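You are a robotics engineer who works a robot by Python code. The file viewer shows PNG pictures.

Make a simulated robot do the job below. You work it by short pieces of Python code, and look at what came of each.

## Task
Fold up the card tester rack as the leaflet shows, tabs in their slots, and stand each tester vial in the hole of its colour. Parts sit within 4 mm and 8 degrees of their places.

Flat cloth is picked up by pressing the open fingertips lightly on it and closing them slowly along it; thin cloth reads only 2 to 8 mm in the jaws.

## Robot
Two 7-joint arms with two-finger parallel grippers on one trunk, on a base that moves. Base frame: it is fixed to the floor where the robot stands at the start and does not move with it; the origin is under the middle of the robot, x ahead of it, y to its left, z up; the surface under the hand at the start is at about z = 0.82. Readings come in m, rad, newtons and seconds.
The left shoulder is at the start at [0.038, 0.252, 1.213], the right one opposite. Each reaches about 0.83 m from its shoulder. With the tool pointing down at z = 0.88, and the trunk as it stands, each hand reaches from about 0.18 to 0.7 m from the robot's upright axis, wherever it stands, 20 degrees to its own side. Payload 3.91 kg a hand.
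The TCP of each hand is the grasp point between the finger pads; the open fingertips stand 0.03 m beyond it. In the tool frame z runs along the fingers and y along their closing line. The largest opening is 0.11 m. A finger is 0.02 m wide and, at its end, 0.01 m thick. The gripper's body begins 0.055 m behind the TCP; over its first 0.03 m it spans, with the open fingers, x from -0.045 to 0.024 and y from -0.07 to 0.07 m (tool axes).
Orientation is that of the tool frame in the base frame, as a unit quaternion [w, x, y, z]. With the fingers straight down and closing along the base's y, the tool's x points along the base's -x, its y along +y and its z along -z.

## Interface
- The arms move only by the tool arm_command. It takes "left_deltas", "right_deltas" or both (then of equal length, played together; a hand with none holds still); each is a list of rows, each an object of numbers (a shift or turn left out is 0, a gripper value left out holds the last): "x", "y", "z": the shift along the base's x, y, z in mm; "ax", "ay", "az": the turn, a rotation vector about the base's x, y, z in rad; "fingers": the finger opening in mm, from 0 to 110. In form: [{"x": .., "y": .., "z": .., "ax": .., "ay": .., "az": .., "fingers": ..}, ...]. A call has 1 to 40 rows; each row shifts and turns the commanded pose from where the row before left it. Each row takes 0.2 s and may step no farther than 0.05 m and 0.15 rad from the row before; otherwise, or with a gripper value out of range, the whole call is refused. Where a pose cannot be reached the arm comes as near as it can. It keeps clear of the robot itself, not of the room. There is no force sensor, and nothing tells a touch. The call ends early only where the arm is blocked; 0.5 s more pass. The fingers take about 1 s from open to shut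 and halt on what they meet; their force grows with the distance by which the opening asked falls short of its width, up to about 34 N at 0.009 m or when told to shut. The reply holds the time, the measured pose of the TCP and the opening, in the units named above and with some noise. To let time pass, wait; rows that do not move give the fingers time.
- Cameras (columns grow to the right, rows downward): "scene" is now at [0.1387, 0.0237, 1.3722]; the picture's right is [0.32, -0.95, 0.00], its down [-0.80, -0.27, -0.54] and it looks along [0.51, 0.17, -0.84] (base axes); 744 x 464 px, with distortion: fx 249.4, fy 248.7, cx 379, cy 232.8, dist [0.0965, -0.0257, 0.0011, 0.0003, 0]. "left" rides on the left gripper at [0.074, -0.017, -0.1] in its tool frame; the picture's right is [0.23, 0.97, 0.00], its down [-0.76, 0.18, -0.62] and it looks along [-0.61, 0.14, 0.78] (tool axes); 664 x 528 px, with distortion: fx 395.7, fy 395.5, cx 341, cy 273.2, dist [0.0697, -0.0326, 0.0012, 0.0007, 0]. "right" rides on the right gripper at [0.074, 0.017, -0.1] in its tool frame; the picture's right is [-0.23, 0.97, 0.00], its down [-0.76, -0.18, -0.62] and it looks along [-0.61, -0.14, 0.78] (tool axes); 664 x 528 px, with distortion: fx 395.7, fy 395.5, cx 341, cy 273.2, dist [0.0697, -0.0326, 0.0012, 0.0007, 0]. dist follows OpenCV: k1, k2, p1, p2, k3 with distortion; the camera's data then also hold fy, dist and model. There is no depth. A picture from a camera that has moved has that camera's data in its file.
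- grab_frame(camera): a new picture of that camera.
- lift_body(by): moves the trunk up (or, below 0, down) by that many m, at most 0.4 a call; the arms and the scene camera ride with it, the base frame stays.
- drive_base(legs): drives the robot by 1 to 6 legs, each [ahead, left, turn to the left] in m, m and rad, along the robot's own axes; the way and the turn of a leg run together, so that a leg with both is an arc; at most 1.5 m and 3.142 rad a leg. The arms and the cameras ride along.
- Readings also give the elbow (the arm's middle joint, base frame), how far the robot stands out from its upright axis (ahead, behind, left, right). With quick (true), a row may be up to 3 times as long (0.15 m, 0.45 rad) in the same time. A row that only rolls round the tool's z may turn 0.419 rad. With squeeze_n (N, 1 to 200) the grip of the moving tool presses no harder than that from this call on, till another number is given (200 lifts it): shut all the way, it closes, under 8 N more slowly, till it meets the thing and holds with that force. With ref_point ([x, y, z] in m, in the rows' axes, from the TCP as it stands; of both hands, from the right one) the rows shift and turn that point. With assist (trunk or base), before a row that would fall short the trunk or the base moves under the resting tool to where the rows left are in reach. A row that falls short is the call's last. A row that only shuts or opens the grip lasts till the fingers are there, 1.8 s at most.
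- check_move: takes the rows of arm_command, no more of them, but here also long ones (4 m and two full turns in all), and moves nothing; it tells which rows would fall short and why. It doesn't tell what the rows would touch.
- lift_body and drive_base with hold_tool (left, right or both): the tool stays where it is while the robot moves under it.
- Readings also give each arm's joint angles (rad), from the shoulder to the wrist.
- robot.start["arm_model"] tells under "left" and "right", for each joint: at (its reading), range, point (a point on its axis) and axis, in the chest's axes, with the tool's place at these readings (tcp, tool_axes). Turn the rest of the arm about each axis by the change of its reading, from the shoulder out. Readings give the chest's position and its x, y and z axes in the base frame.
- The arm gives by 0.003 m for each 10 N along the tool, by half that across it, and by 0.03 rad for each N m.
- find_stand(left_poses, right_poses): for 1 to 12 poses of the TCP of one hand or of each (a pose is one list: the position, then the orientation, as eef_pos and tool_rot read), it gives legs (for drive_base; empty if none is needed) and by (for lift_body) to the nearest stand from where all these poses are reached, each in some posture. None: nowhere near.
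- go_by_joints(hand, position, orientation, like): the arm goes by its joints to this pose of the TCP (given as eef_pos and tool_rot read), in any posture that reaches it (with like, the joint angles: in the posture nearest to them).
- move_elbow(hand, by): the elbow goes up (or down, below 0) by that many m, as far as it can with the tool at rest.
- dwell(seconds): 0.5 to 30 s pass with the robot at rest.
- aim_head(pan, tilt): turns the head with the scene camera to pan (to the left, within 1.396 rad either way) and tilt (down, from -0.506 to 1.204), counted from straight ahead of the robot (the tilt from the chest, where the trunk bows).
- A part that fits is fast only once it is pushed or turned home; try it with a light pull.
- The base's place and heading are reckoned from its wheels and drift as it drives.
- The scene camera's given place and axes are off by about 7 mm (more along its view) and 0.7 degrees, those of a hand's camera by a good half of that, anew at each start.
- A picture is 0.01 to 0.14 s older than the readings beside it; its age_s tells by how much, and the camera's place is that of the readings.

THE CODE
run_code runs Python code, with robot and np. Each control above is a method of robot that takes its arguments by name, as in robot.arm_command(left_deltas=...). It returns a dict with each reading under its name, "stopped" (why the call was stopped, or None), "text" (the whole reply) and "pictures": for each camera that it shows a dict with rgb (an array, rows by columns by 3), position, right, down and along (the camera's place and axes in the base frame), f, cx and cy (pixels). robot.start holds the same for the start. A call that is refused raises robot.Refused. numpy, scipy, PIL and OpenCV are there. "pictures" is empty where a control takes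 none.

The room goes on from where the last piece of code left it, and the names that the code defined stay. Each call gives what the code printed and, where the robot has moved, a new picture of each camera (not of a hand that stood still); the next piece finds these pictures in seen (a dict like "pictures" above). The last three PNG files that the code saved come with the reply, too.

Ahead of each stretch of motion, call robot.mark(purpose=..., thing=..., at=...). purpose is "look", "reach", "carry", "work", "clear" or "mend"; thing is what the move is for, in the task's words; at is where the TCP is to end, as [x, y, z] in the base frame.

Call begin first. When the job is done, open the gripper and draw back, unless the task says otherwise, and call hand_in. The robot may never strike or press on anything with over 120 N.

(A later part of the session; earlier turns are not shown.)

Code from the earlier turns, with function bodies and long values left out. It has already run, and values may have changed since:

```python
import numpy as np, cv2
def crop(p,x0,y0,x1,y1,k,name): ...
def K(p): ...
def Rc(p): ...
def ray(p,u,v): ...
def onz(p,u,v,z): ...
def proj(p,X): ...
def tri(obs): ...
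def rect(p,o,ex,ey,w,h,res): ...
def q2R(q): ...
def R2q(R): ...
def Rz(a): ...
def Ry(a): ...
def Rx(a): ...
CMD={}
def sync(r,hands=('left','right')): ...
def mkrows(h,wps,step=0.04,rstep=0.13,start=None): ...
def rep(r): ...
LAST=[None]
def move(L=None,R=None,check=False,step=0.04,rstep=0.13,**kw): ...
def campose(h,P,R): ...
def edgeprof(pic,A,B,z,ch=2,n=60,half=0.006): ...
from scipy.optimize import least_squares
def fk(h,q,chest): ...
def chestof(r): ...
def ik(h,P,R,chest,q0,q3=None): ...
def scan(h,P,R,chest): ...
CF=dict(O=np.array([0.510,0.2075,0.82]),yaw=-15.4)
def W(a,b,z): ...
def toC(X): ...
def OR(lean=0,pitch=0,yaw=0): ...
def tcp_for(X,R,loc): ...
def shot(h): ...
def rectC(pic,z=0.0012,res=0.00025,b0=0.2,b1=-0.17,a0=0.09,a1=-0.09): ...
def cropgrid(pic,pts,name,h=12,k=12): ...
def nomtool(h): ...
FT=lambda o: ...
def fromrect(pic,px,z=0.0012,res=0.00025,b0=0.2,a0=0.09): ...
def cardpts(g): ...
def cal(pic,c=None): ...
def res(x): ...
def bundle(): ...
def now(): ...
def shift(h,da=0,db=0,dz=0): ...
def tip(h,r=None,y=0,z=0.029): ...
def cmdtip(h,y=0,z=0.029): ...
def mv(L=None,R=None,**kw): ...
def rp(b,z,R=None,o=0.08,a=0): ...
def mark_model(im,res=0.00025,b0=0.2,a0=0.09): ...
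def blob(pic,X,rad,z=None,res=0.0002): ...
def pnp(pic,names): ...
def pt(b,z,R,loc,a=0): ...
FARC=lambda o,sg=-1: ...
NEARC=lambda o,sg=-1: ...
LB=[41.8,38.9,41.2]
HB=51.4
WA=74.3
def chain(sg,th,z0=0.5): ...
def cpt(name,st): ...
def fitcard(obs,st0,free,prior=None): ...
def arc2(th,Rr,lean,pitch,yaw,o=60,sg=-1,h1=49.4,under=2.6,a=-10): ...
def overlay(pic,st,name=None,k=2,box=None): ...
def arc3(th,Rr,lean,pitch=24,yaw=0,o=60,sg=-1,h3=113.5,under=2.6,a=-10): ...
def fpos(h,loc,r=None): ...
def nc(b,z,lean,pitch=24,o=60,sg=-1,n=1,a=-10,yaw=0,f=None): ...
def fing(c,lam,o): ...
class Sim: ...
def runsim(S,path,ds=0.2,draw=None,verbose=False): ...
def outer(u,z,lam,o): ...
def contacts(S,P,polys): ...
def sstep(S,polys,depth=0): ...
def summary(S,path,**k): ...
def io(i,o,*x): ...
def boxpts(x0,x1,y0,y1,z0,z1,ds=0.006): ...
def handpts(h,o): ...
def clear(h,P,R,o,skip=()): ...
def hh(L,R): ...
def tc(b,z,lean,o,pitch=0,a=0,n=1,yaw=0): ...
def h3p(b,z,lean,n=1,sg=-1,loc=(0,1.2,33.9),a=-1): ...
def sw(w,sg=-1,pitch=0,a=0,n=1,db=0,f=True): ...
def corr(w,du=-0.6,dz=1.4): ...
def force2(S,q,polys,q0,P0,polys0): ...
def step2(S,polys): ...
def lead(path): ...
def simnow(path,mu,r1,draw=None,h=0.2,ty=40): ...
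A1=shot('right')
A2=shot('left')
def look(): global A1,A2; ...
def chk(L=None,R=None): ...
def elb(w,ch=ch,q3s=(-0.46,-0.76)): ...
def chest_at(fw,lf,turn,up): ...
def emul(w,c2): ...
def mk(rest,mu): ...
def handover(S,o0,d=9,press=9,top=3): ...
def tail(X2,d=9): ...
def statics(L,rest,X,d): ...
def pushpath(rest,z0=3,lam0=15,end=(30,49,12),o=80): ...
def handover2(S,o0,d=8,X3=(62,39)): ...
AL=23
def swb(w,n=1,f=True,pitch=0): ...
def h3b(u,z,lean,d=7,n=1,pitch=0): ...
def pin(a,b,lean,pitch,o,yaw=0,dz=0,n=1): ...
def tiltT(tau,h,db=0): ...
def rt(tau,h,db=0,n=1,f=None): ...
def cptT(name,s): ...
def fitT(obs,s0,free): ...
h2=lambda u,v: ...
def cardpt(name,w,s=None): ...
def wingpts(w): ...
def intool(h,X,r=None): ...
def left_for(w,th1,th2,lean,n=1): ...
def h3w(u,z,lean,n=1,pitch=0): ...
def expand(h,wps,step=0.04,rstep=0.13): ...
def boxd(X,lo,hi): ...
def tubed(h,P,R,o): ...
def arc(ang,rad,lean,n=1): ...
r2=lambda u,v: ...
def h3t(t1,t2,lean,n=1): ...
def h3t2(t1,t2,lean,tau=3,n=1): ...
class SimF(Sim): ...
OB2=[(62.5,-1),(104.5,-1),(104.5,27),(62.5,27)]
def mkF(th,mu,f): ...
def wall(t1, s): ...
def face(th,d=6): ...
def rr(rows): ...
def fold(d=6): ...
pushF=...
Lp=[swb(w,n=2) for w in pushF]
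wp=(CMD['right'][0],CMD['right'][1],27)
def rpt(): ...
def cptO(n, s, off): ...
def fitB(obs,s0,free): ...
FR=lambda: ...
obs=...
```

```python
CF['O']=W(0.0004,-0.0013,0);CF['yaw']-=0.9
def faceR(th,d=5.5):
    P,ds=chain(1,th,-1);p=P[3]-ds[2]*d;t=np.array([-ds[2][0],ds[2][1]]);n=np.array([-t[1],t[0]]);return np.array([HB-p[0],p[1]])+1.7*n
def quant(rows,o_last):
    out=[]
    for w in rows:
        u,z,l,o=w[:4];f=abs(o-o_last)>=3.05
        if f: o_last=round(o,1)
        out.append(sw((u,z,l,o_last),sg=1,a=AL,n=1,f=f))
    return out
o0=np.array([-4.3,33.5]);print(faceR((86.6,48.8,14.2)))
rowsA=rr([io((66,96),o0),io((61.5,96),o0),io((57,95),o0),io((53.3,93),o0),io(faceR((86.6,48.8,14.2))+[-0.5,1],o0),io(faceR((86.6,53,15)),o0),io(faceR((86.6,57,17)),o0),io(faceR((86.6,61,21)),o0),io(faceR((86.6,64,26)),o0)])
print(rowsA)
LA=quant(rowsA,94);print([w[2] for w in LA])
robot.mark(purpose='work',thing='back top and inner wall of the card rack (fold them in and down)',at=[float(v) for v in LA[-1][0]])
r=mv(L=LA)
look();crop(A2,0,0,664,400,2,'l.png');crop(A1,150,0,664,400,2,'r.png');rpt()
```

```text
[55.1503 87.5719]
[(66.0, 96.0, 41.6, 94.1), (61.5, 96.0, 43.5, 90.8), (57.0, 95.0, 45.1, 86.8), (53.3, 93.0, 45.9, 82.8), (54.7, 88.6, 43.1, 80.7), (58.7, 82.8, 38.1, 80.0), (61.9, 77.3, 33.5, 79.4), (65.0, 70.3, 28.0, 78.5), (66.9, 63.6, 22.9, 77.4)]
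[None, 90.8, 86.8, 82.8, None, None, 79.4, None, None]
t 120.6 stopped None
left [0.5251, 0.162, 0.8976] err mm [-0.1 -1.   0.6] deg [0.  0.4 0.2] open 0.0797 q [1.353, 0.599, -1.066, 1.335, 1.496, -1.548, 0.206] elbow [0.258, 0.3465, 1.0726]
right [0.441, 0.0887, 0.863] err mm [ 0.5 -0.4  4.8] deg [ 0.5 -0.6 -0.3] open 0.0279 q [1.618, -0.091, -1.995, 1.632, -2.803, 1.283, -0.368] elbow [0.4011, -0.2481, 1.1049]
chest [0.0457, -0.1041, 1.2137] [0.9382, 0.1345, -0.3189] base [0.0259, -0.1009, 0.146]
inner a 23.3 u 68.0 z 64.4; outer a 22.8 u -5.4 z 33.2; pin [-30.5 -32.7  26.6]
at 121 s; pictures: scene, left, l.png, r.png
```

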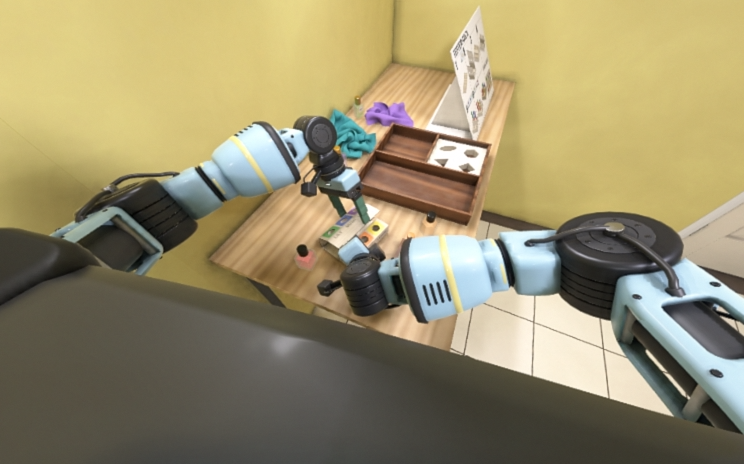

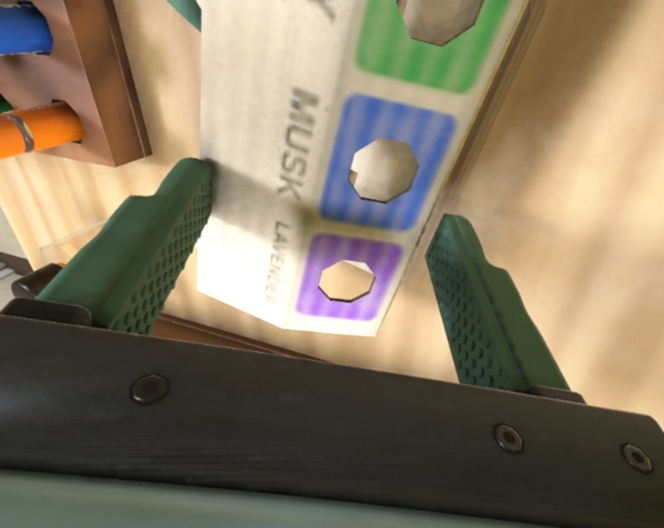

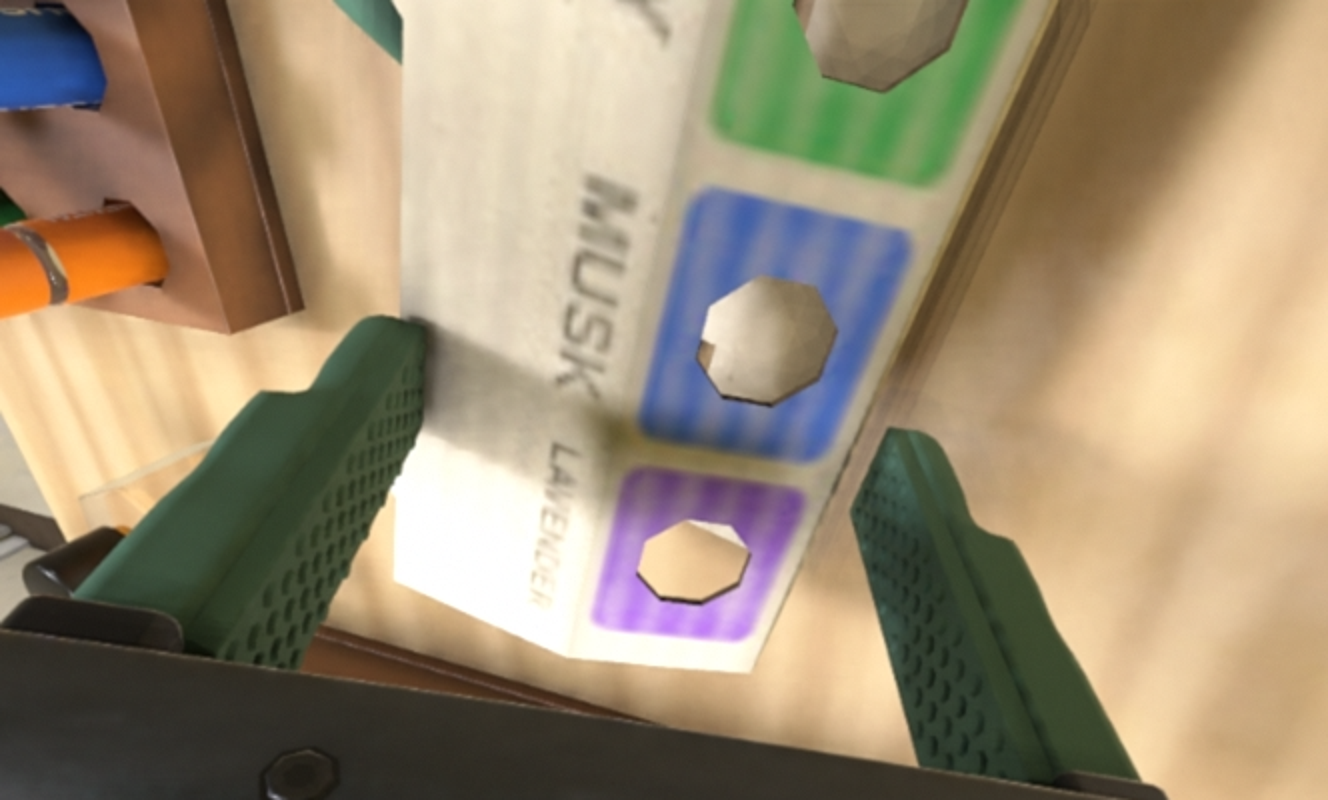

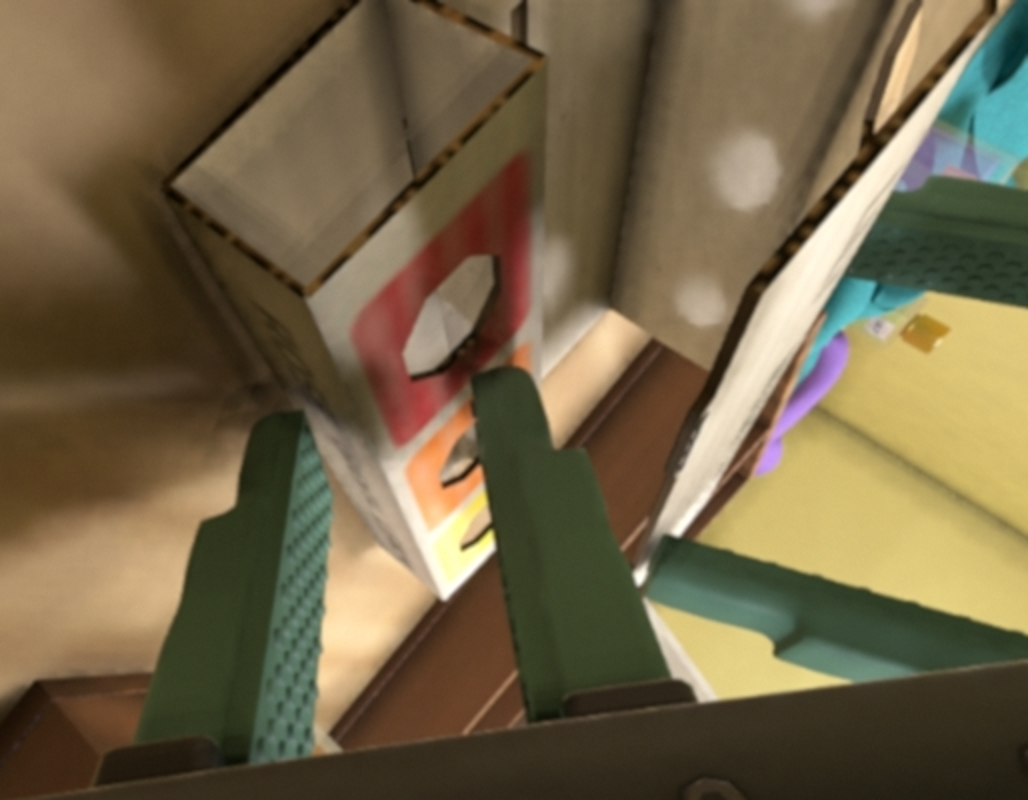

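```python
obs=[(A2,(1,3,WA),h2(395,579),1.7),(A2,(1,2,WA),h2(567,658),1.7),(A2,(1,1,WA),h2(750,672),1.7),(A2,(1,1,0,19.4),h2(767,341),1.7),(A2,(1,1,45.5,19.4),h2(694,562),1.7),
(A1,(1,0,WA),r2(609,305)),(A1,(1,3,-WA),r2(764,290),1.7),(A1,(1,2,-WA),r2(996,14),1.7)]+FR()
sB=fitB(obs,[0,0,0,90.5,90,91,92,55,26,0,-1],[0,1,2,6,7,8,10])
print(faceR(sB[6:9],0),faceR(sB[6:9],5.5))
```

```text
state [ 0.1 -0.3 -0.5 90.5 90.  91.  89.  63.4 23.9  0.  -1. ] res [-1.6 -0.7 -0.1 -1.3 -0.3  2.2  1.4  2.8  1.1  1.7  0.7  0.7 -2.3  4.   1.6 -2.9 -2.7 -3.1  1.8  0.3 -0.3  1.  -1.2 -0.5]
  chain [(0.5, -1.0), (-0.2, 40.8), (34.2, 58.9), (75.3, 61.5)]
[74.7396 63.1598] [69.251  62.8056]
at 121 s; pictures: none, as the robot has not moved
```

```python
d=7;off=np.array([0,1.3])
ths=[(88,66,33),(87,66,44),(86,65,55),(86,64,66),(86,64,76),(86,66,85),(86,71,90),(87,78,91)]
os_=[(-5,33),(-5,32),(-5,31),(-5,30),(-5,28),(-5,25),(-5,20),(-5,14)]
rowsB=rr([io(faceR(t,d)+off,o) for t,o in zip(ths,os_)]);print(rowsB)
Xr=np.array([toC(x) for x in q2R(LAST[0]['right_tool_rot']).apply(handpts('right',0.028)['fingers'])+np.array(LAST[0]['right_eef_pos'])])*1e3;Xr=np.c_[HB-Xr[:,1],Xr[:,2]]
for t in ths:
    tp=faceR(t,-2.2);print(t,tp.round(1),'to right finger %.1f'%np.linalg.norm(Xr-tp,axis=1).min(),'to tube %.1f'%boxd(tp[None],(62.5,-2),(104.5,26)))
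start=[(66,75,30,80.6),(67,62,22.9,78)]
for f in((60,60,60),(80,45,45),(80,50,30)):
    for mu in(0.9,1.8):
        S=mkF((89,56,20),mu,f);S.q[:3]=np.radians((89,63,24));S.r=[S.q[i]-np.radians(4)*(i>0) for i in range(3)]
        X=face((89,63,24),7)+[0,-0.3];st0=io(X,(-4.5,33));print(f,mu,summary(S,[st0]+rowsB+[(42,9.5,1,50),(40.2,8.5,0,41.5)]))
```

```text
[(67.7, 56.6, 18.0, 76.4), (65.7, 51.3, 15.3, 73.3), (62.6, 47.4, 13.6, 69.6), (59.4, 42.7, 11.2, 65.7), (55.8, 38.0, 9.4, 61.6), (51.5, 32.5, 7.6, 57.0), (47.8, 26.4, 6.9, 53.2), (45.3, 19.3, 6.1, 50.6)]
(88, 66, 33) [76.8 54.2] to right finger 7.2 to tube 28.2
(87, 66, 44) [74.5 47.3] to right finger 9.9 to tube 21.3
(86, 65, 55) [70.9 42.1] to right finger 9.5 to tube 16.1
(86, 64, 66) [66.9 36. ] to right finger 9.2 to tube 10.0
(86, 64, 76) [62.1 30.1] to right finger 13.4 to tube 4.1
(86, 66, 85) [56.5 23.5] to right finger 20.9 to tube 6.0
(86, 71, 90) [51.4 16.6] to right finger 28.8 to tube 11.1
(87, 78, 91) [47.5  9.1] to right finger 36.4 to tube 15.0
(60, 60, 60) 0.9 87/70/24 84/76/27 82/76/38 82/75/50 81/74/61 81/75/72 81/80/77 81/88/77 82/98/74 88/93/85 tip 40,-0
(60, 60, 60) 1.8 87/70/24 84/76/27 82/75/39 81/75/51 81/74/62 81/75/72 81/79/78 81/87/78 82/98/75 88/92/86 tip 40,0
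(80, 45, 45) 0.9 87/71/23 83/78/24 82/78/34 81/77/47 81/76/59 81/77/70 81/81/76 80/89/75 81/101/72 88/94/84 tip 40,-1
(80, 45, 45) 1.8 87/71/23 83/78/24 82/76/38 81/75/51 81/74/62 81/75/72 81/79/78 80/87/78 81/99/74 88/93/86 tip 40,0
(80, 50, 30) 0.9 89/64/34 88/65/43 86/65/53 86/65/63 85/66/71 85/69/79 83/76/82 83/84/82 84/94/80 88/91/89 tip 40,1
(80, 50, 30) 1.8 89/64/34 88/65/43 86/65/53 86/65/63 85/66/71 85/69/79 83/76/82 83/84/82 84/95/79 89/92/87 tip 40,0
at 121 s; pictures: none, as the robot has not moved
```

```python
rowsB=rr([io(i,o) for i,o in zip([(67,57),(65,52),(62,48),(58,44.5),(54,41),(50.3,36.5)],[(-5,33),(-5,32),(-5,31),(-5,30),(-5,28),(-5,26)])])
LBw=quant(rowsB,79.4);print(rowsB,[w[2] for w in LBw])
r=mv(L=LBw)
look();crop(A2,0,0,664,400,2,'l.png');crop(A1,150,0,664,400,2,'r.png');rpt()
```

```text
[(67.0, 57.0, 18.4, 75.9), (65.0, 52.0, 15.9, 72.8), (62.0, 48.0, 14.2, 69.1), (58.0, 44.5, 13.0, 64.6), (54.0, 41.0, 12.4, 60.4), (50.3, 36.5, 10.8, 56.3)] [75.9, 72.8, 69.1, 64.6, 60.4, 56.3]
t 122.0 stopped None
left [0.5261, 0.1637, 0.8845] err mm [ 0.5 -1.   2.7] deg [-0.1  0.  -0.1] open 0.0564 q [1.377, 0.586, -1.152, 1.405, 1.318, -1.548, 0.305] elbow [0.2656, 0.3466, 1.0696]
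right [0.441, 0.0888, 0.8629] err mm [ 0.5 -0.3  4.7] deg [ 0.6 -0.5 -0.2] open 0.0279 q [1.618, -0.091, -1.995, 1.632, -2.803, 1.283, -0.368] elbow [0.4011, -0.2481, 1.1049]
chest [0.0457, -0.1041, 1.2138] [0.9382, 0.1344, -0.3188] base [0.0259, -0.1009, 0.144]
inner a 23.7 u 51.2 z 39.2; outer a 23.7 u -4.1 z 28.6; pin [-30.7 -32.5  26.6]
at 122 s; pictures: scene, left, l.png, r.png
```

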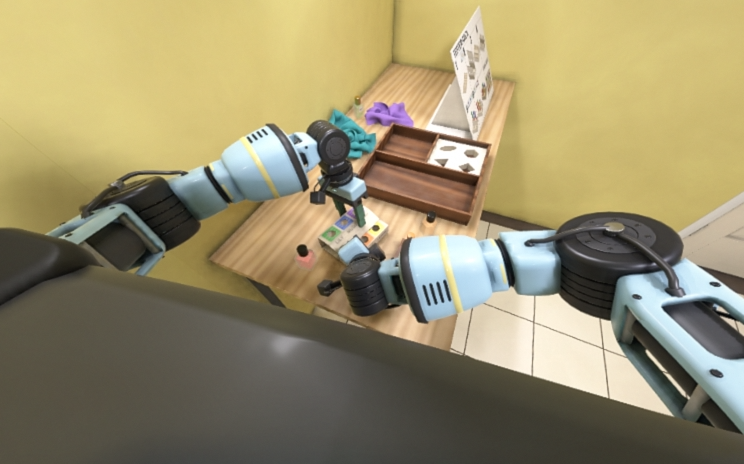

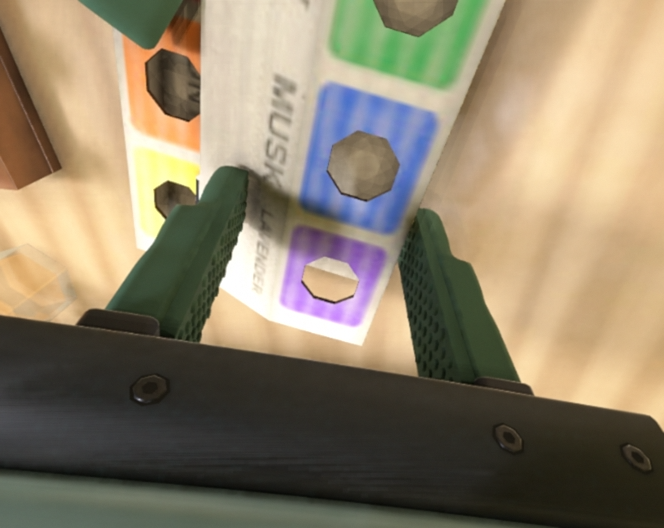

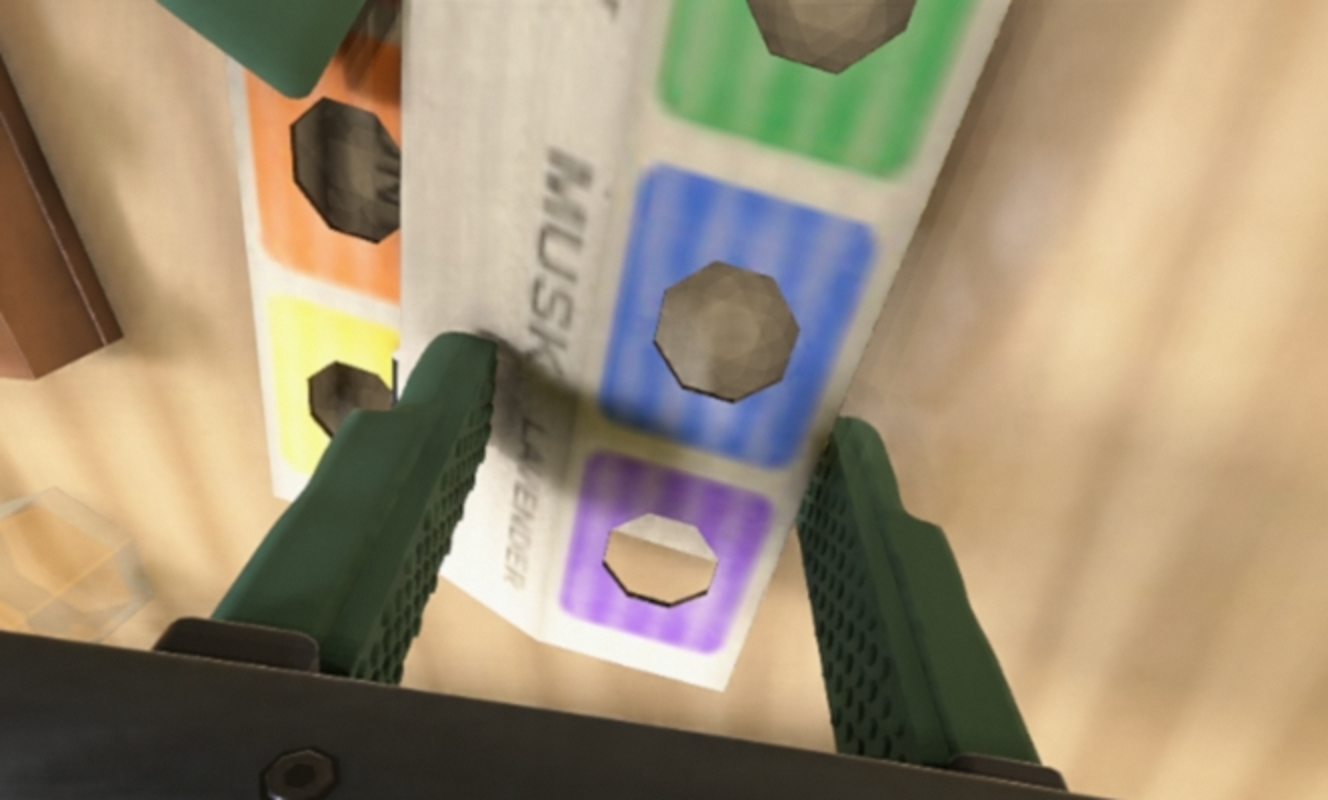

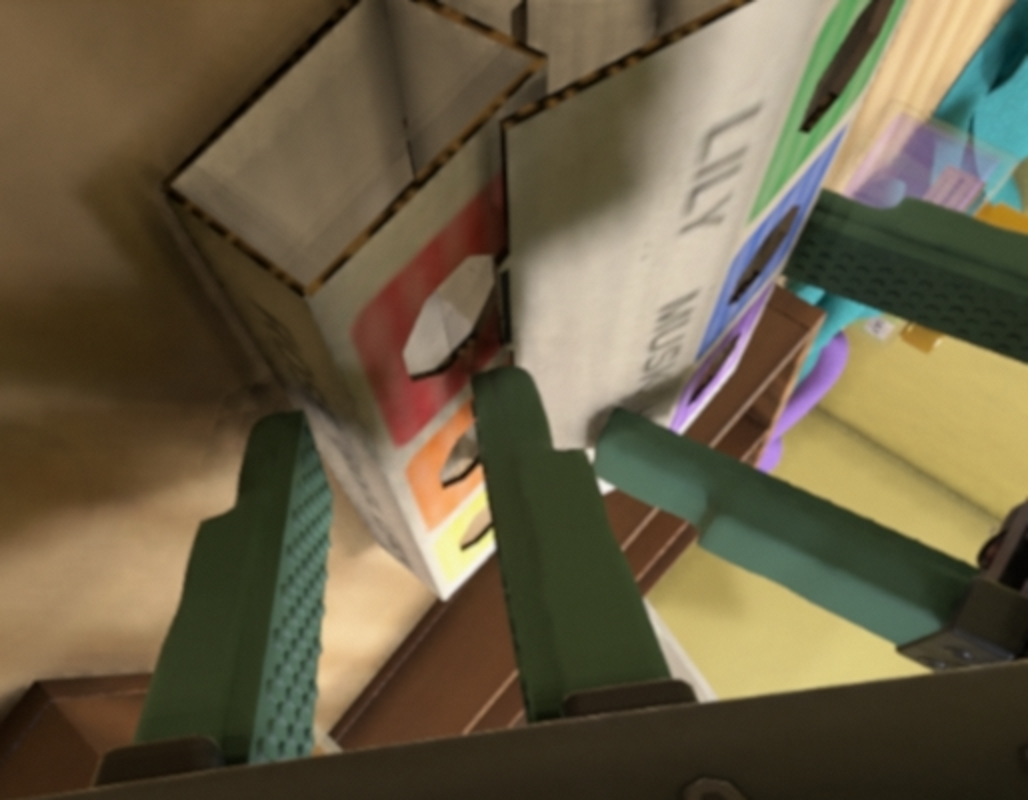

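```python
obs=[(A2,(1,2,WA),h2(540,639),1.7),(A2,(1,1,WA),h2(724,689),1.7),(A2,(1,1,0,19.4),h2(727,332),1.7),(A2,(1,1,45.5,19.4),h2(661,560),1.7),(A2,(1,3,26),h2(400,348),1.7),
(A1,(1,3,-WA),r2(507,125),1.7),(A1,(1,3,-53),r2(508,259),1.7),(A1,(1,1,0,19.4),r2(765,256),1.7),(A1,(1,1,45.5,19.4),r2(715,366),1.7),(A2,(-1,1,WA),h2(276,495))]+FR()
sB=fitB(obs,[0,0,0,90.5,90,91,85,85,40,0,-1],[0,1,2,6,7,8,10])
print(faceR(sB[6:9],-2.2),faceR(sB[6:9],0),faceR(sB[6:9],20))
```

```text
state [-0.2 -0.1 -0.3 90.5 90.  91.  83.6 96.5 19.6  0.  -0.9] res [ 0.4 -1.  -1.1  2.9  0.5  2.7  0.8  1.4 -1.7 -2.5 -1.9  3.4  0.4 -3.1  1.9 -1.7  2.   0.9  0.6 -0.  -2.9 -2.7  1.6  0.7 -0.4  0.7 -1.1 -0.6]
  chain [(0.2, -0.9), (-4.5, 40.7), (34.4, 40.6), (73.2, 26.8)]
[75.6724 27.4888] [73.6008 28.2293] [54.7676 34.9608]
at 122 s; pictures: none, as the robot has not moved
```

```python
def mkF2(th,mu,f,ths=50):
    S=SimF(LB,th,mu,fb=40,obst=OB2);return S.setup(f,ths)
cv=lambda w:(w[0]+0.7,w[1]-0.7,w[2],w[3]-1.5)
pA=[cv(w) for w in rowsA[2:]];pB=[cv(w) for w in rowsB]
for f in((70,60,60),(70,60,75),(70,60,90),(70,60,120),(70,40,60)):
    for mu in(0.3,0.6,1.0,1.5):
        S=mkF2((86.6,49,14),mu,f);s1=summary(S,pA);s2=summary(S,[pA[-1]]+pB);print(f,mu,s1[-29:],'|',s2)
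```

```text
(70, 60, 60) 0.3 7 91/59/18 90/65/18 tip 76,63 | 90/70/18 90/75/18 90/79/18 89/83/18 89/88/18 87/95/15 tip 76,28
(70, 60, 60) 0.6 7 89/60/18 89/66/19 tip 75,63 | 88/72/19 88/76/19 88/81/19 87/85/18 87/89/18 86/96/16 tip 75,28
(70, 60, 60) 1.0 8 88/61/19 88/67/19 tip 75,63 | 87/70/25 86/69/37 85/68/48 84/66/61 84/66/71 83/67/80 tip 56,29
(70, 60, 60) 1.5 8 88/61/19 88/67/20 tip 74,63 | 87/70/26 86/68/38 85/67/50 84/65/63 83/65/72 83/66/81 tip 55,30
(70, 60, 75) 0.3 6 91/59/17 90/65/17 tip 77,63 | 90/71/17 90/75/17 90/79/17 89/83/17 89/88/17 87/95/15 tip 76,28
(70, 60, 75) 0.6 7 89/60/17 89/66/18 tip 75,63 | 89/72/18 88/77/18 88/81/18 87/85/17 87/90/17 86/96/16 tip 75,28
(70, 60, 75) 1.0 7 88/62/18 88/67/18 tip 75,63 | 87/73/18 87/78/18 87/81/18 87/85/18 86/90/18 85/97/17 tip 74,28
(70, 60, 75) 1.5 7 88/62/18 88/67/18 tip 74,63 | 86/74/19 86/78/19 86/82/19 85/86/19 84/91/18 83/98/18 tip 73,28
(70, 60, 90) 0.3 6 91/59/17 90/65/17 tip 77,63 | 90/71/17 90/75/17 90/79/17 89/84/17 89/88/16 88/95/15 tip 76,28
(70, 60, 90) 0.6 6 89/61/17 89/67/17 tip 76,63 | 89/72/17 88/77/17 88/81/17 87/85/17 87/90/17 86/96/16 tip 75,28
(70, 60, 90) 1.0 7 88/62/17 88/68/17 tip 75,63 | 87/74/17 87/78/17 87/82/17 87/86/17 86/90/17 85/97/16 tip 74,28
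(70, 60, 90) 1.5 7 88/62/17 88/68/18 tip 75,63 | 86/74/18 86/78/18 86/82/18 85/86/18 84/91/18 83/98/17 tip 73,28
(70, 60, 120) 0.3 6 91/59/16 91/65/16 tip 77,63 | 90/71/16 90/76/16 90/80/16 89/84/16 89/88/16 88/95/15 tip 76,28
(70, 60, 120) 0.6 6 89/61/16 89/67/16 tip 76,63 | 89/73/16 88/77/16 88/81/16 87/86/16 87/90/16 86/96/15 tip 75,28
(70, 60, 120) 1.0 6 88/62/16 88/68/16 tip 75,63 | 87/74/17 87/78/17 87/82/16 87/86/16 86/91/16 85/97/16 tip 74,28
(70, 60, 120) 1.5 6 88/62/16 88/68/17 tip 75,63 | 87/74/17 86/79/17 86/83/17 85/87/17 84/92/17 83/98/17 tip 73,28
(70, 40, 60) 0.3 6 88/62/17 88/67/17 tip 75,63 | 88/73/17 88/77/17 88/81/17 87/85/17 87/90/16 86/96/15 tip 75,28
(70, 40, 60) 0.6 7 88/62/17 88/68/17 tip 75,63 | 87/74/17 87/78/17 87/82/17 87/86/17 86/90/17 85/97/15 tip 75,28
(70, 40, 60) 1.0 7 88/62/17 88/68/17 tip 75,63 | 87/74/17 87/78/17 86/82/17 86/86/17 86/91/17 85/97/16 tip 74,28
(70, 40, 60) 1.5 7 88/62/17 87/68/18 tip 74,63 | 86/74/18 86/79/18 86/82/18 85/86/18 85/91/18 83/98/17 tip 73,28
at 122 s; pictures: none, as the robot has not moved
```

```python
rowsC=rr([io(i,o) for i,o in zip([(53,45),(57,53),(62,60),(67,66)],[(-5,29),(-5,31),(-5,33),(-5,35)])])
LC=quant(rowsC,56.3);print(rowsC,[w[2] for w in LC])
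robot.mark(purpose='mend',thing='back inner wall of the card rack (take it by its edge)',at=[float(v) for v in LC[-1][0]])
r=mv(L=LC)
look();crop(A2,0,0,664,400,2,'l.png');crop(A1,150,0,664,400,2,'r.png');rpt()
```

```text
[(53.0, 45.0, 15.4, 60.2), (57.0, 53.0, 19.5, 65.8), (62.0, 60.0, 21.9, 72.2), (67.0, 66.0, 23.3, 78.4)] [60.2, 65.8, 72.2, 78.4]
t 123.3 stopped None
left [0.5264, 0.1625, 0.8991] err mm [ 1.4  0.  -0.1] deg [ 0.4  0.1 -0. ] open 0.0783 q [1.353, 0.593, -1.056, 1.33, 1.492, -1.559, 0.202] elbow [0.2617, 0.3482, 1.0684]
right [0.441, 0.0888, 0.863] err mm [ 0.5 -0.3  4.8] deg [ 0.4 -0.5 -0.4] open 0.0279 q [1.618, -0.091, -1.995, 1.632, -2.803, 1.283, -0.368] elbow [0.4011, -0.2481, 1.1049]
chest [0.0458, -0.1039, 1.2137] [0.9382, 0.1344, -0.3189] base [0.0259, -0.1008, 0.146]
inner a 24.3 u 66.5 z 65.6; outer a 24.2 u -5.6 z 35.0; pin [-30.5 -32.6  26.6]
at 123 s; pictures: scene, left, l.png, r.png
```

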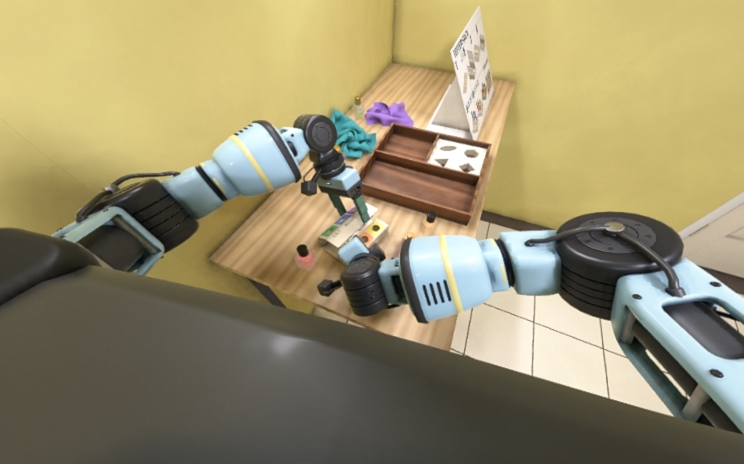

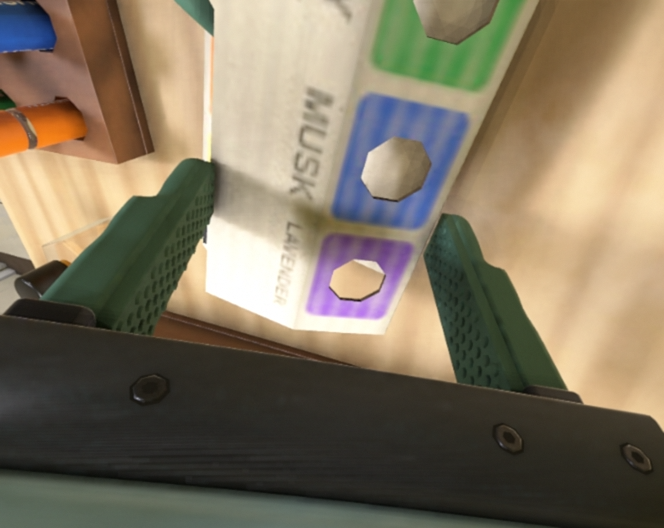

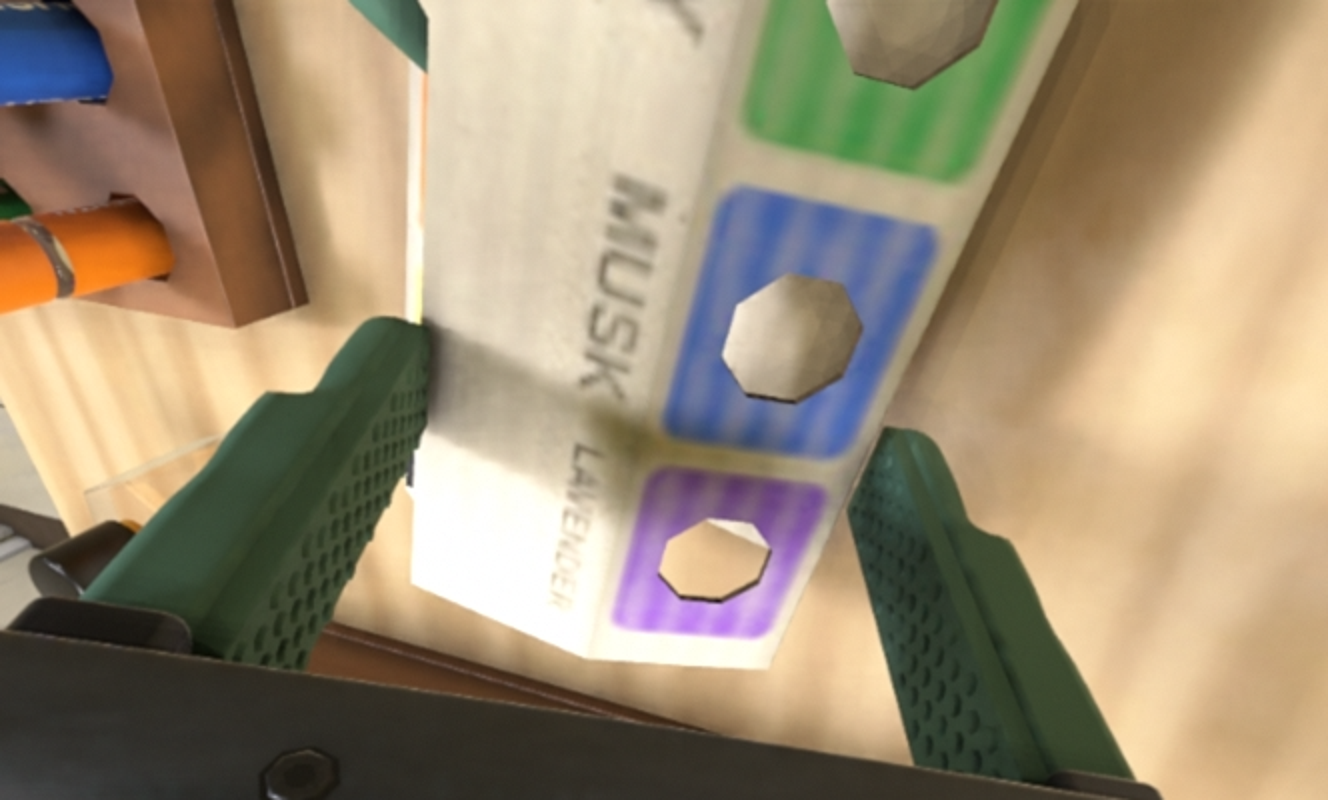

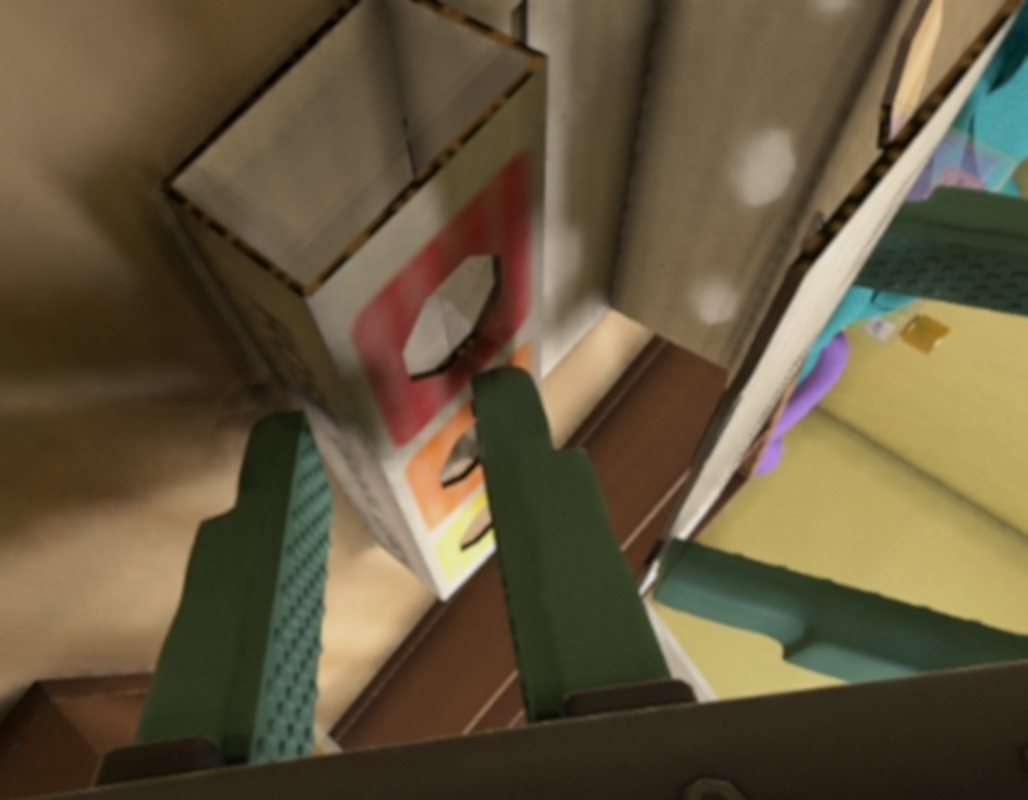

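```python
obs=[(A2,(1,3,WA),h2(411,582),1.7),(A2,(1,2,WA),h2(586,659),1.7),(A2,(1,1,WA),h2(769,667),1.7),(A2,(1,1,0,19.4),h2(792,338),1.7),(A2,(1,1,45.5,19.4),h2(715,560),1.7),
(A1,(1,0,WA),r2(609,305)),(A1,(1,3,-WA),r2(813,264),1.7),(A1,(1,2,-WA),r2(1020,12),1.7)]+FR()
sB=fitB(obs,[0,0,0,90.5,90,91,86,62,24,0,-1],[0,1,2,6,7,8,10])
print(faceR(sB[6:9],-2.2),faceR(sB[6:9],0),faceR(sB[6:9],5))
```

```text
state [ 0.6  0.1 -0.4 90.5 90.  91.  84.5 65.9 23.9  0.  -1.4] res [ -2.6   1.9  -0.7   0.   -2.    3.8  -0.8   5.7  -0.4   3.4   0.5   0.1  -5.1   8.3   2.7 -12.   -2.2  -3.    1.7  -0.1  -1.4   1.3  -1.7  -1.1]
  chain [(0.0, -1.4), (-4.0, 40.2), (29.9, 59.4), (70.9, 63.5)]
[72.8589 65.7817] [70.6697 65.5643] [65.6942 65.07  ]
at 123 s; pictures: none, as the robot has not moved
```

```python
rowsC=rr([io(i,o) for i,o in zip([(67,73),(66.5,80),(68,85),(70,81.5)],[(-5,35.5)]*4)])
LC=quant(rowsC,78.4);print(rowsC,[w[2] for w in LC])
r=mv(L=LC)
look();crop(A2,0,0,664,400,2,'l.png');crop(A1,150,0,664,400,2,'r.png');rpt()
```

```text
[(67.0, 73.0, 27.5, 81.2), (66.5, 80.0, 31.9, 84.2), (68.0, 85.0, 34.1, 88.2), (70.0, 81.5, 31.5, 88.0)] [None, 84.2, 88.2, None]
t 124.4 stopped None
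left [0.5275, 0.1649, 0.9063] err mm [1.9 0.2 1. ] deg [ 0.3  0.3 -0.1] open 0.0888 q [1.33, 0.588, -0.995, 1.253, 1.602, -1.578, 0.119] elbow [0.2594, 0.3459, 1.0665]
right [0.4409, 0.0888, 0.863] err mm [ 0.4 -0.3  4.8] deg [ 0.4 -0.5 -0.4] open 0.0282 q [1.618, -0.091, -1.995, 1.634, -2.803, 1.283, -0.368] elbow [0.4011, -0.2481, 1.1049]
chest [0.0459, -0.1039, 1.2137] [0.9382, 0.1344, -0.319] base [0.0259, -0.1008, 0.144]
inner a 24.6 u 69.5 z 82.5; outer a 24.5 u -6.3 z 36.3; pin [-30.6 -32.6  26.6]
at 124 s; pictures: scene, left, l.png, r.png
```

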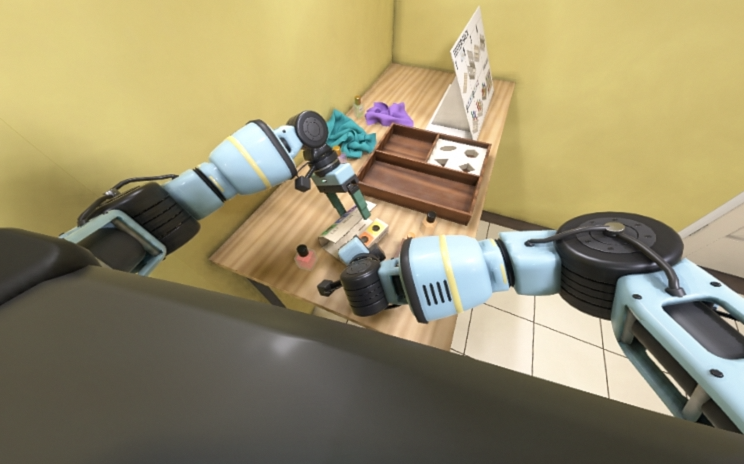

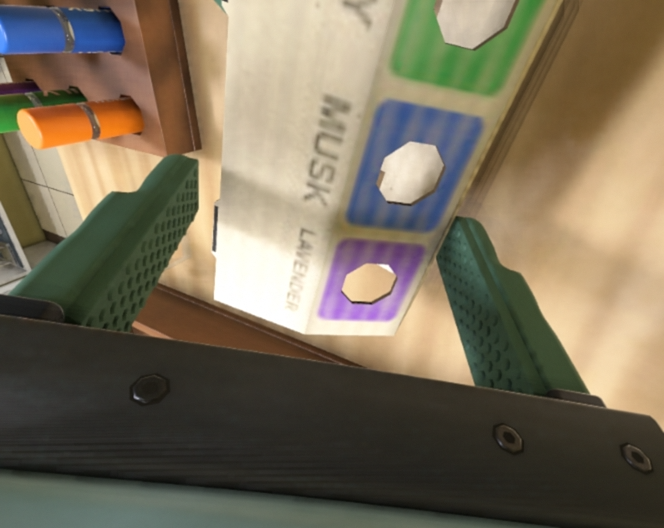

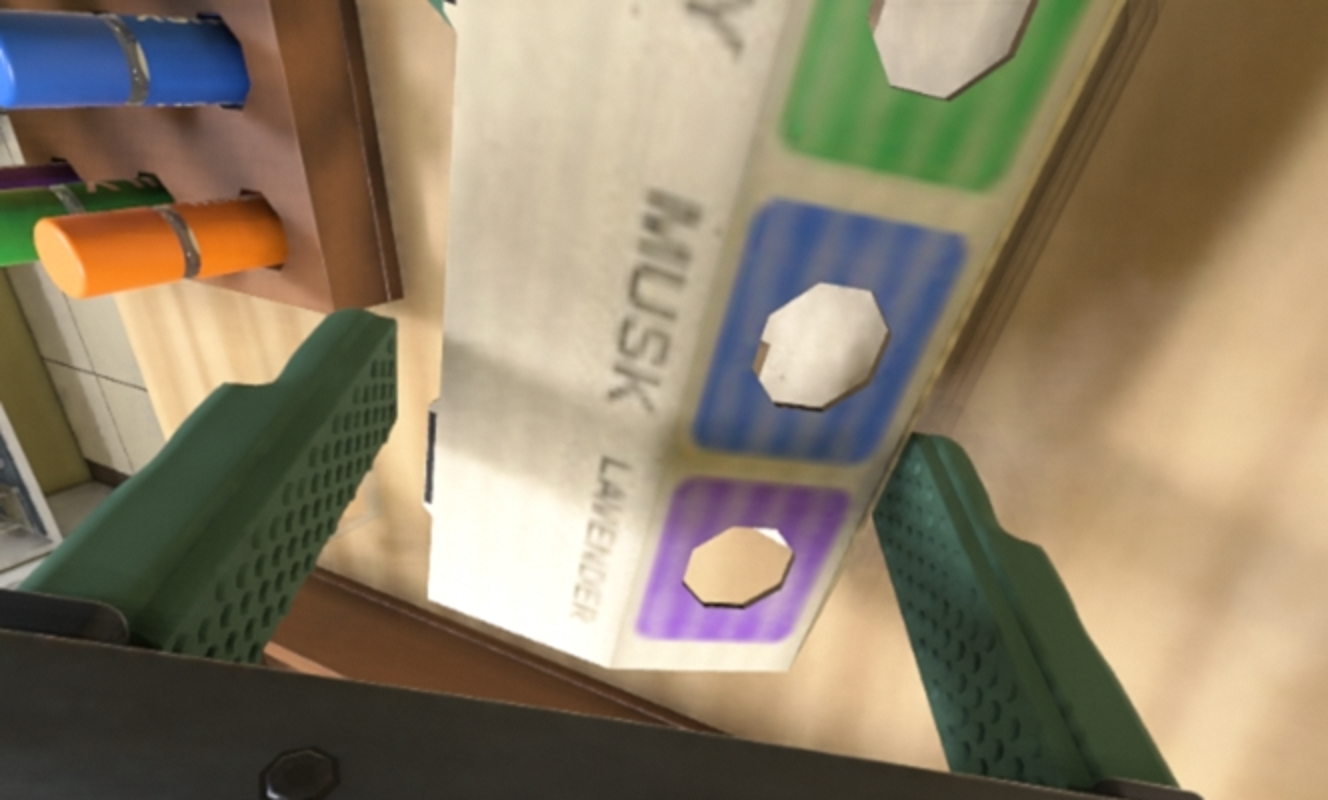

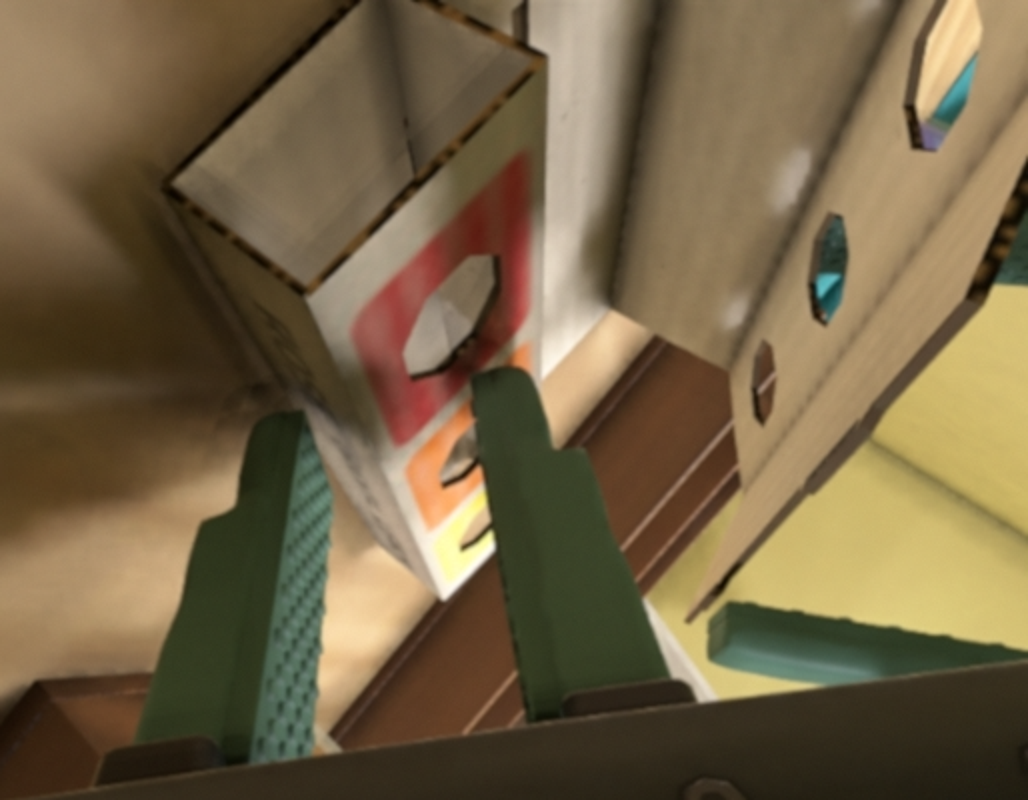

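```python
obs=[(A2,(1,3,WA),h2(429,598),1.7),(A2,(1,2,WA),h2(609,667),1.7),(A2,(1,1,WA),h2(787,671),1.7),(A2,(1,1,0,19.4),h2(821,346),1.7),(A2,(1,1,45.5,19.4),h2(738,567),1.7),
(A1,(1,0,WA),r2(609,305)),(A1,(1,1,WA),r2(730,371)),(A1,(1,2,WA),r2(741,492)),(A1,(1,3,WA),r2(686,617)),(A1,(1,3,-WA),r2(968,295)),(A1,(1,1,45.5,19.4),r2(764,381)),(A1,(1,1,0,19.4),r2(829,269))]+FR()
sB=fitB(obs,[0,0,0,90.5,90,91,85,50,24,0,-1],[0,1,2,6,7,8,10])
print('edge in tool',intool('left',cptO((1,3,AL),sB,0.85)).round(1),'tab',intool('left',cptO((1,3,AL,2.2),sB,0.85)).round(1))
```

```text
state [-0.1 -0.3 -0.5 90.5 90.  91.  83.8 55.2 24.6  0.  -1.1] res [-3.5 -0.4 -0.4 -0.   0.4  2.   1.8  2.4  1.4  1.6  0.5  0.6  2.3 -0.7  1.3  1.  -0.7  3.7 -1.4  2.1  1.4 -0.4  1.2 -1.7 -3.2 -3.5  1.1 -0.2 -1.   0.6 -1.7
 -0.8]
  chain [(0.5, -1.1), (-4.0, 40.5), (25.4, 66.0), (64.9, 77.6)]
edge in tool [  1.8 -38.1  30. ] tab [  1.8 -40.2  30.6]
at 124 s; pictures: none, as the robot has not moved
```

```python
def edgerow(th,o,dep=7,ext=2.2):
    P,ds=chain(1,th,-1);p=P[3]+ds[2]*ext;t=np.array([-ds[2][0],ds[2][1]]);n=np.array([-t[1],t[0]]);X=np.array([HB-p[0],p[1]])+1.2*n
    v=X-np.array(o,float);D=np.linalg.norm(v);lam=np.arctan2(v[1],v[0])-np.arcsin(dep/D)
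    return io(X+dep*np.array([np.sin(lam),-np.cos(lam)]),o)
o0=(-5.2,35.5)
rowsD=rr([io((73,75.5),o0)]+[edgerow(t,o0) for t in((84,53,32),(84,48,45),(84,45,56),(84,44,66),(84,43,76),(84,43,86))]);print(rowsD)
for f in((70,60,60),(70,60,90),(70,60,40)):
    for mu in(0.5,1.2):
        S=mkF2((84,55,24.6),mu,f,55);print(f,mu,summary(S,[(70,81.5,31.5,87)]+[(w[0]-1.5,w[1],w[2],w[3]-2.5) for w in rowsD]))
```

```text
[(73.0, 75.5, 27.1, 87.8), (69.4, 70.2, 25.0, 82.3), (67.7, 66.5, 23.0, 79.2), (65.9, 61.6, 20.2, 75.7), (63.9, 55.2, 15.9, 71.8), (60.9, 48.9, 11.5, 67.4), (56.8, 42.0, 6.0, 62.4)]
(70, 60, 60) 0.5 84/55/25 83/55/28 82/53/39 83/49/52 83/47/63 83/45/74 83/45/85 tip 54,49
(70, 60, 60) 1.2 84/55/25 83/54/28 82/52/38 83/48/52 83/46/63 83/44/74 83/44/85 tip 54,51
(70, 60, 90) 0.5 84/55/25 83/56/27 82/55/35 82/50/49 83/48/61 83/46/73 83/46/84 tip 54,50
(70, 60, 90) 1.2 84/55/25 83/55/27 82/55/34 82/49/49 83/47/61 83/45/72 83/45/83 tip 54,51
(70, 60, 40) 0.5 84/55/25 83/54/29 83/50/41 83/46/54 83/45/64 83/43/75 84/43/85 tip 54,51
(70, 60, 40) 1.2 84/55/25 83/55/29 83/50/42 83/47/54 83/46/64 83/45/75 84/44/86 tip 54,49
at 124 s; pictures: none, as the robot has not moved
```

```python
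LD=quant([rowsD[0]]+rowsD,88.2);LD[0]=sw((71.5,78.5,29.3,88.2),sg=1,a=AL,f=False);print([w[2] for w in LD])
robot.mark(purpose='work',thing='back inner wall of the card rack (bend its crease)',at=[float(v) for v in LD[-1][0]])
r=mv(L=LD,squeeze_n=25)
look();crop(A2,0,0,664,400,2,'l.png');crop(A1,150,0,664,400,2,'r.png');rpt()
```

```text
[None, None, 82.3, 79.2, 75.7, 71.8, 67.4, 62.4]
t 126.4 stopped None
left [0.5238, 0.1583, 0.891] err mm [-0.4 -1.1  1.3] deg [ 0.2  0.5 -0.1] open 0.0622 q [1.403, 0.572, -1.19, 1.449, 1.255, -1.583, 0.377] elbow [0.2718, 0.3402, 1.0789]
right [0.441, 0.0889, 0.8629] err mm [ 0.5 -0.2  4.7] deg [ 0.6 -0.6 -0.3] open 0.0279 q [1.614, -0.093, -1.997, 1.628, -2.803, 1.279, -0.368] elbow [0.4011, -0.2481, 1.1049]
chest [0.0449, -0.1035, 1.2138] [0.9389, 0.1346, -0.3168] base [0.0259, -0.1009, 0.144]
inner a 22.7 u 57.8 z 43.3; outer a 22.7 u -4.0 z 36.8; pin [-30.6 -32.5  26.6]
at 126 s; pictures: scene, left, l.png, r.png
```

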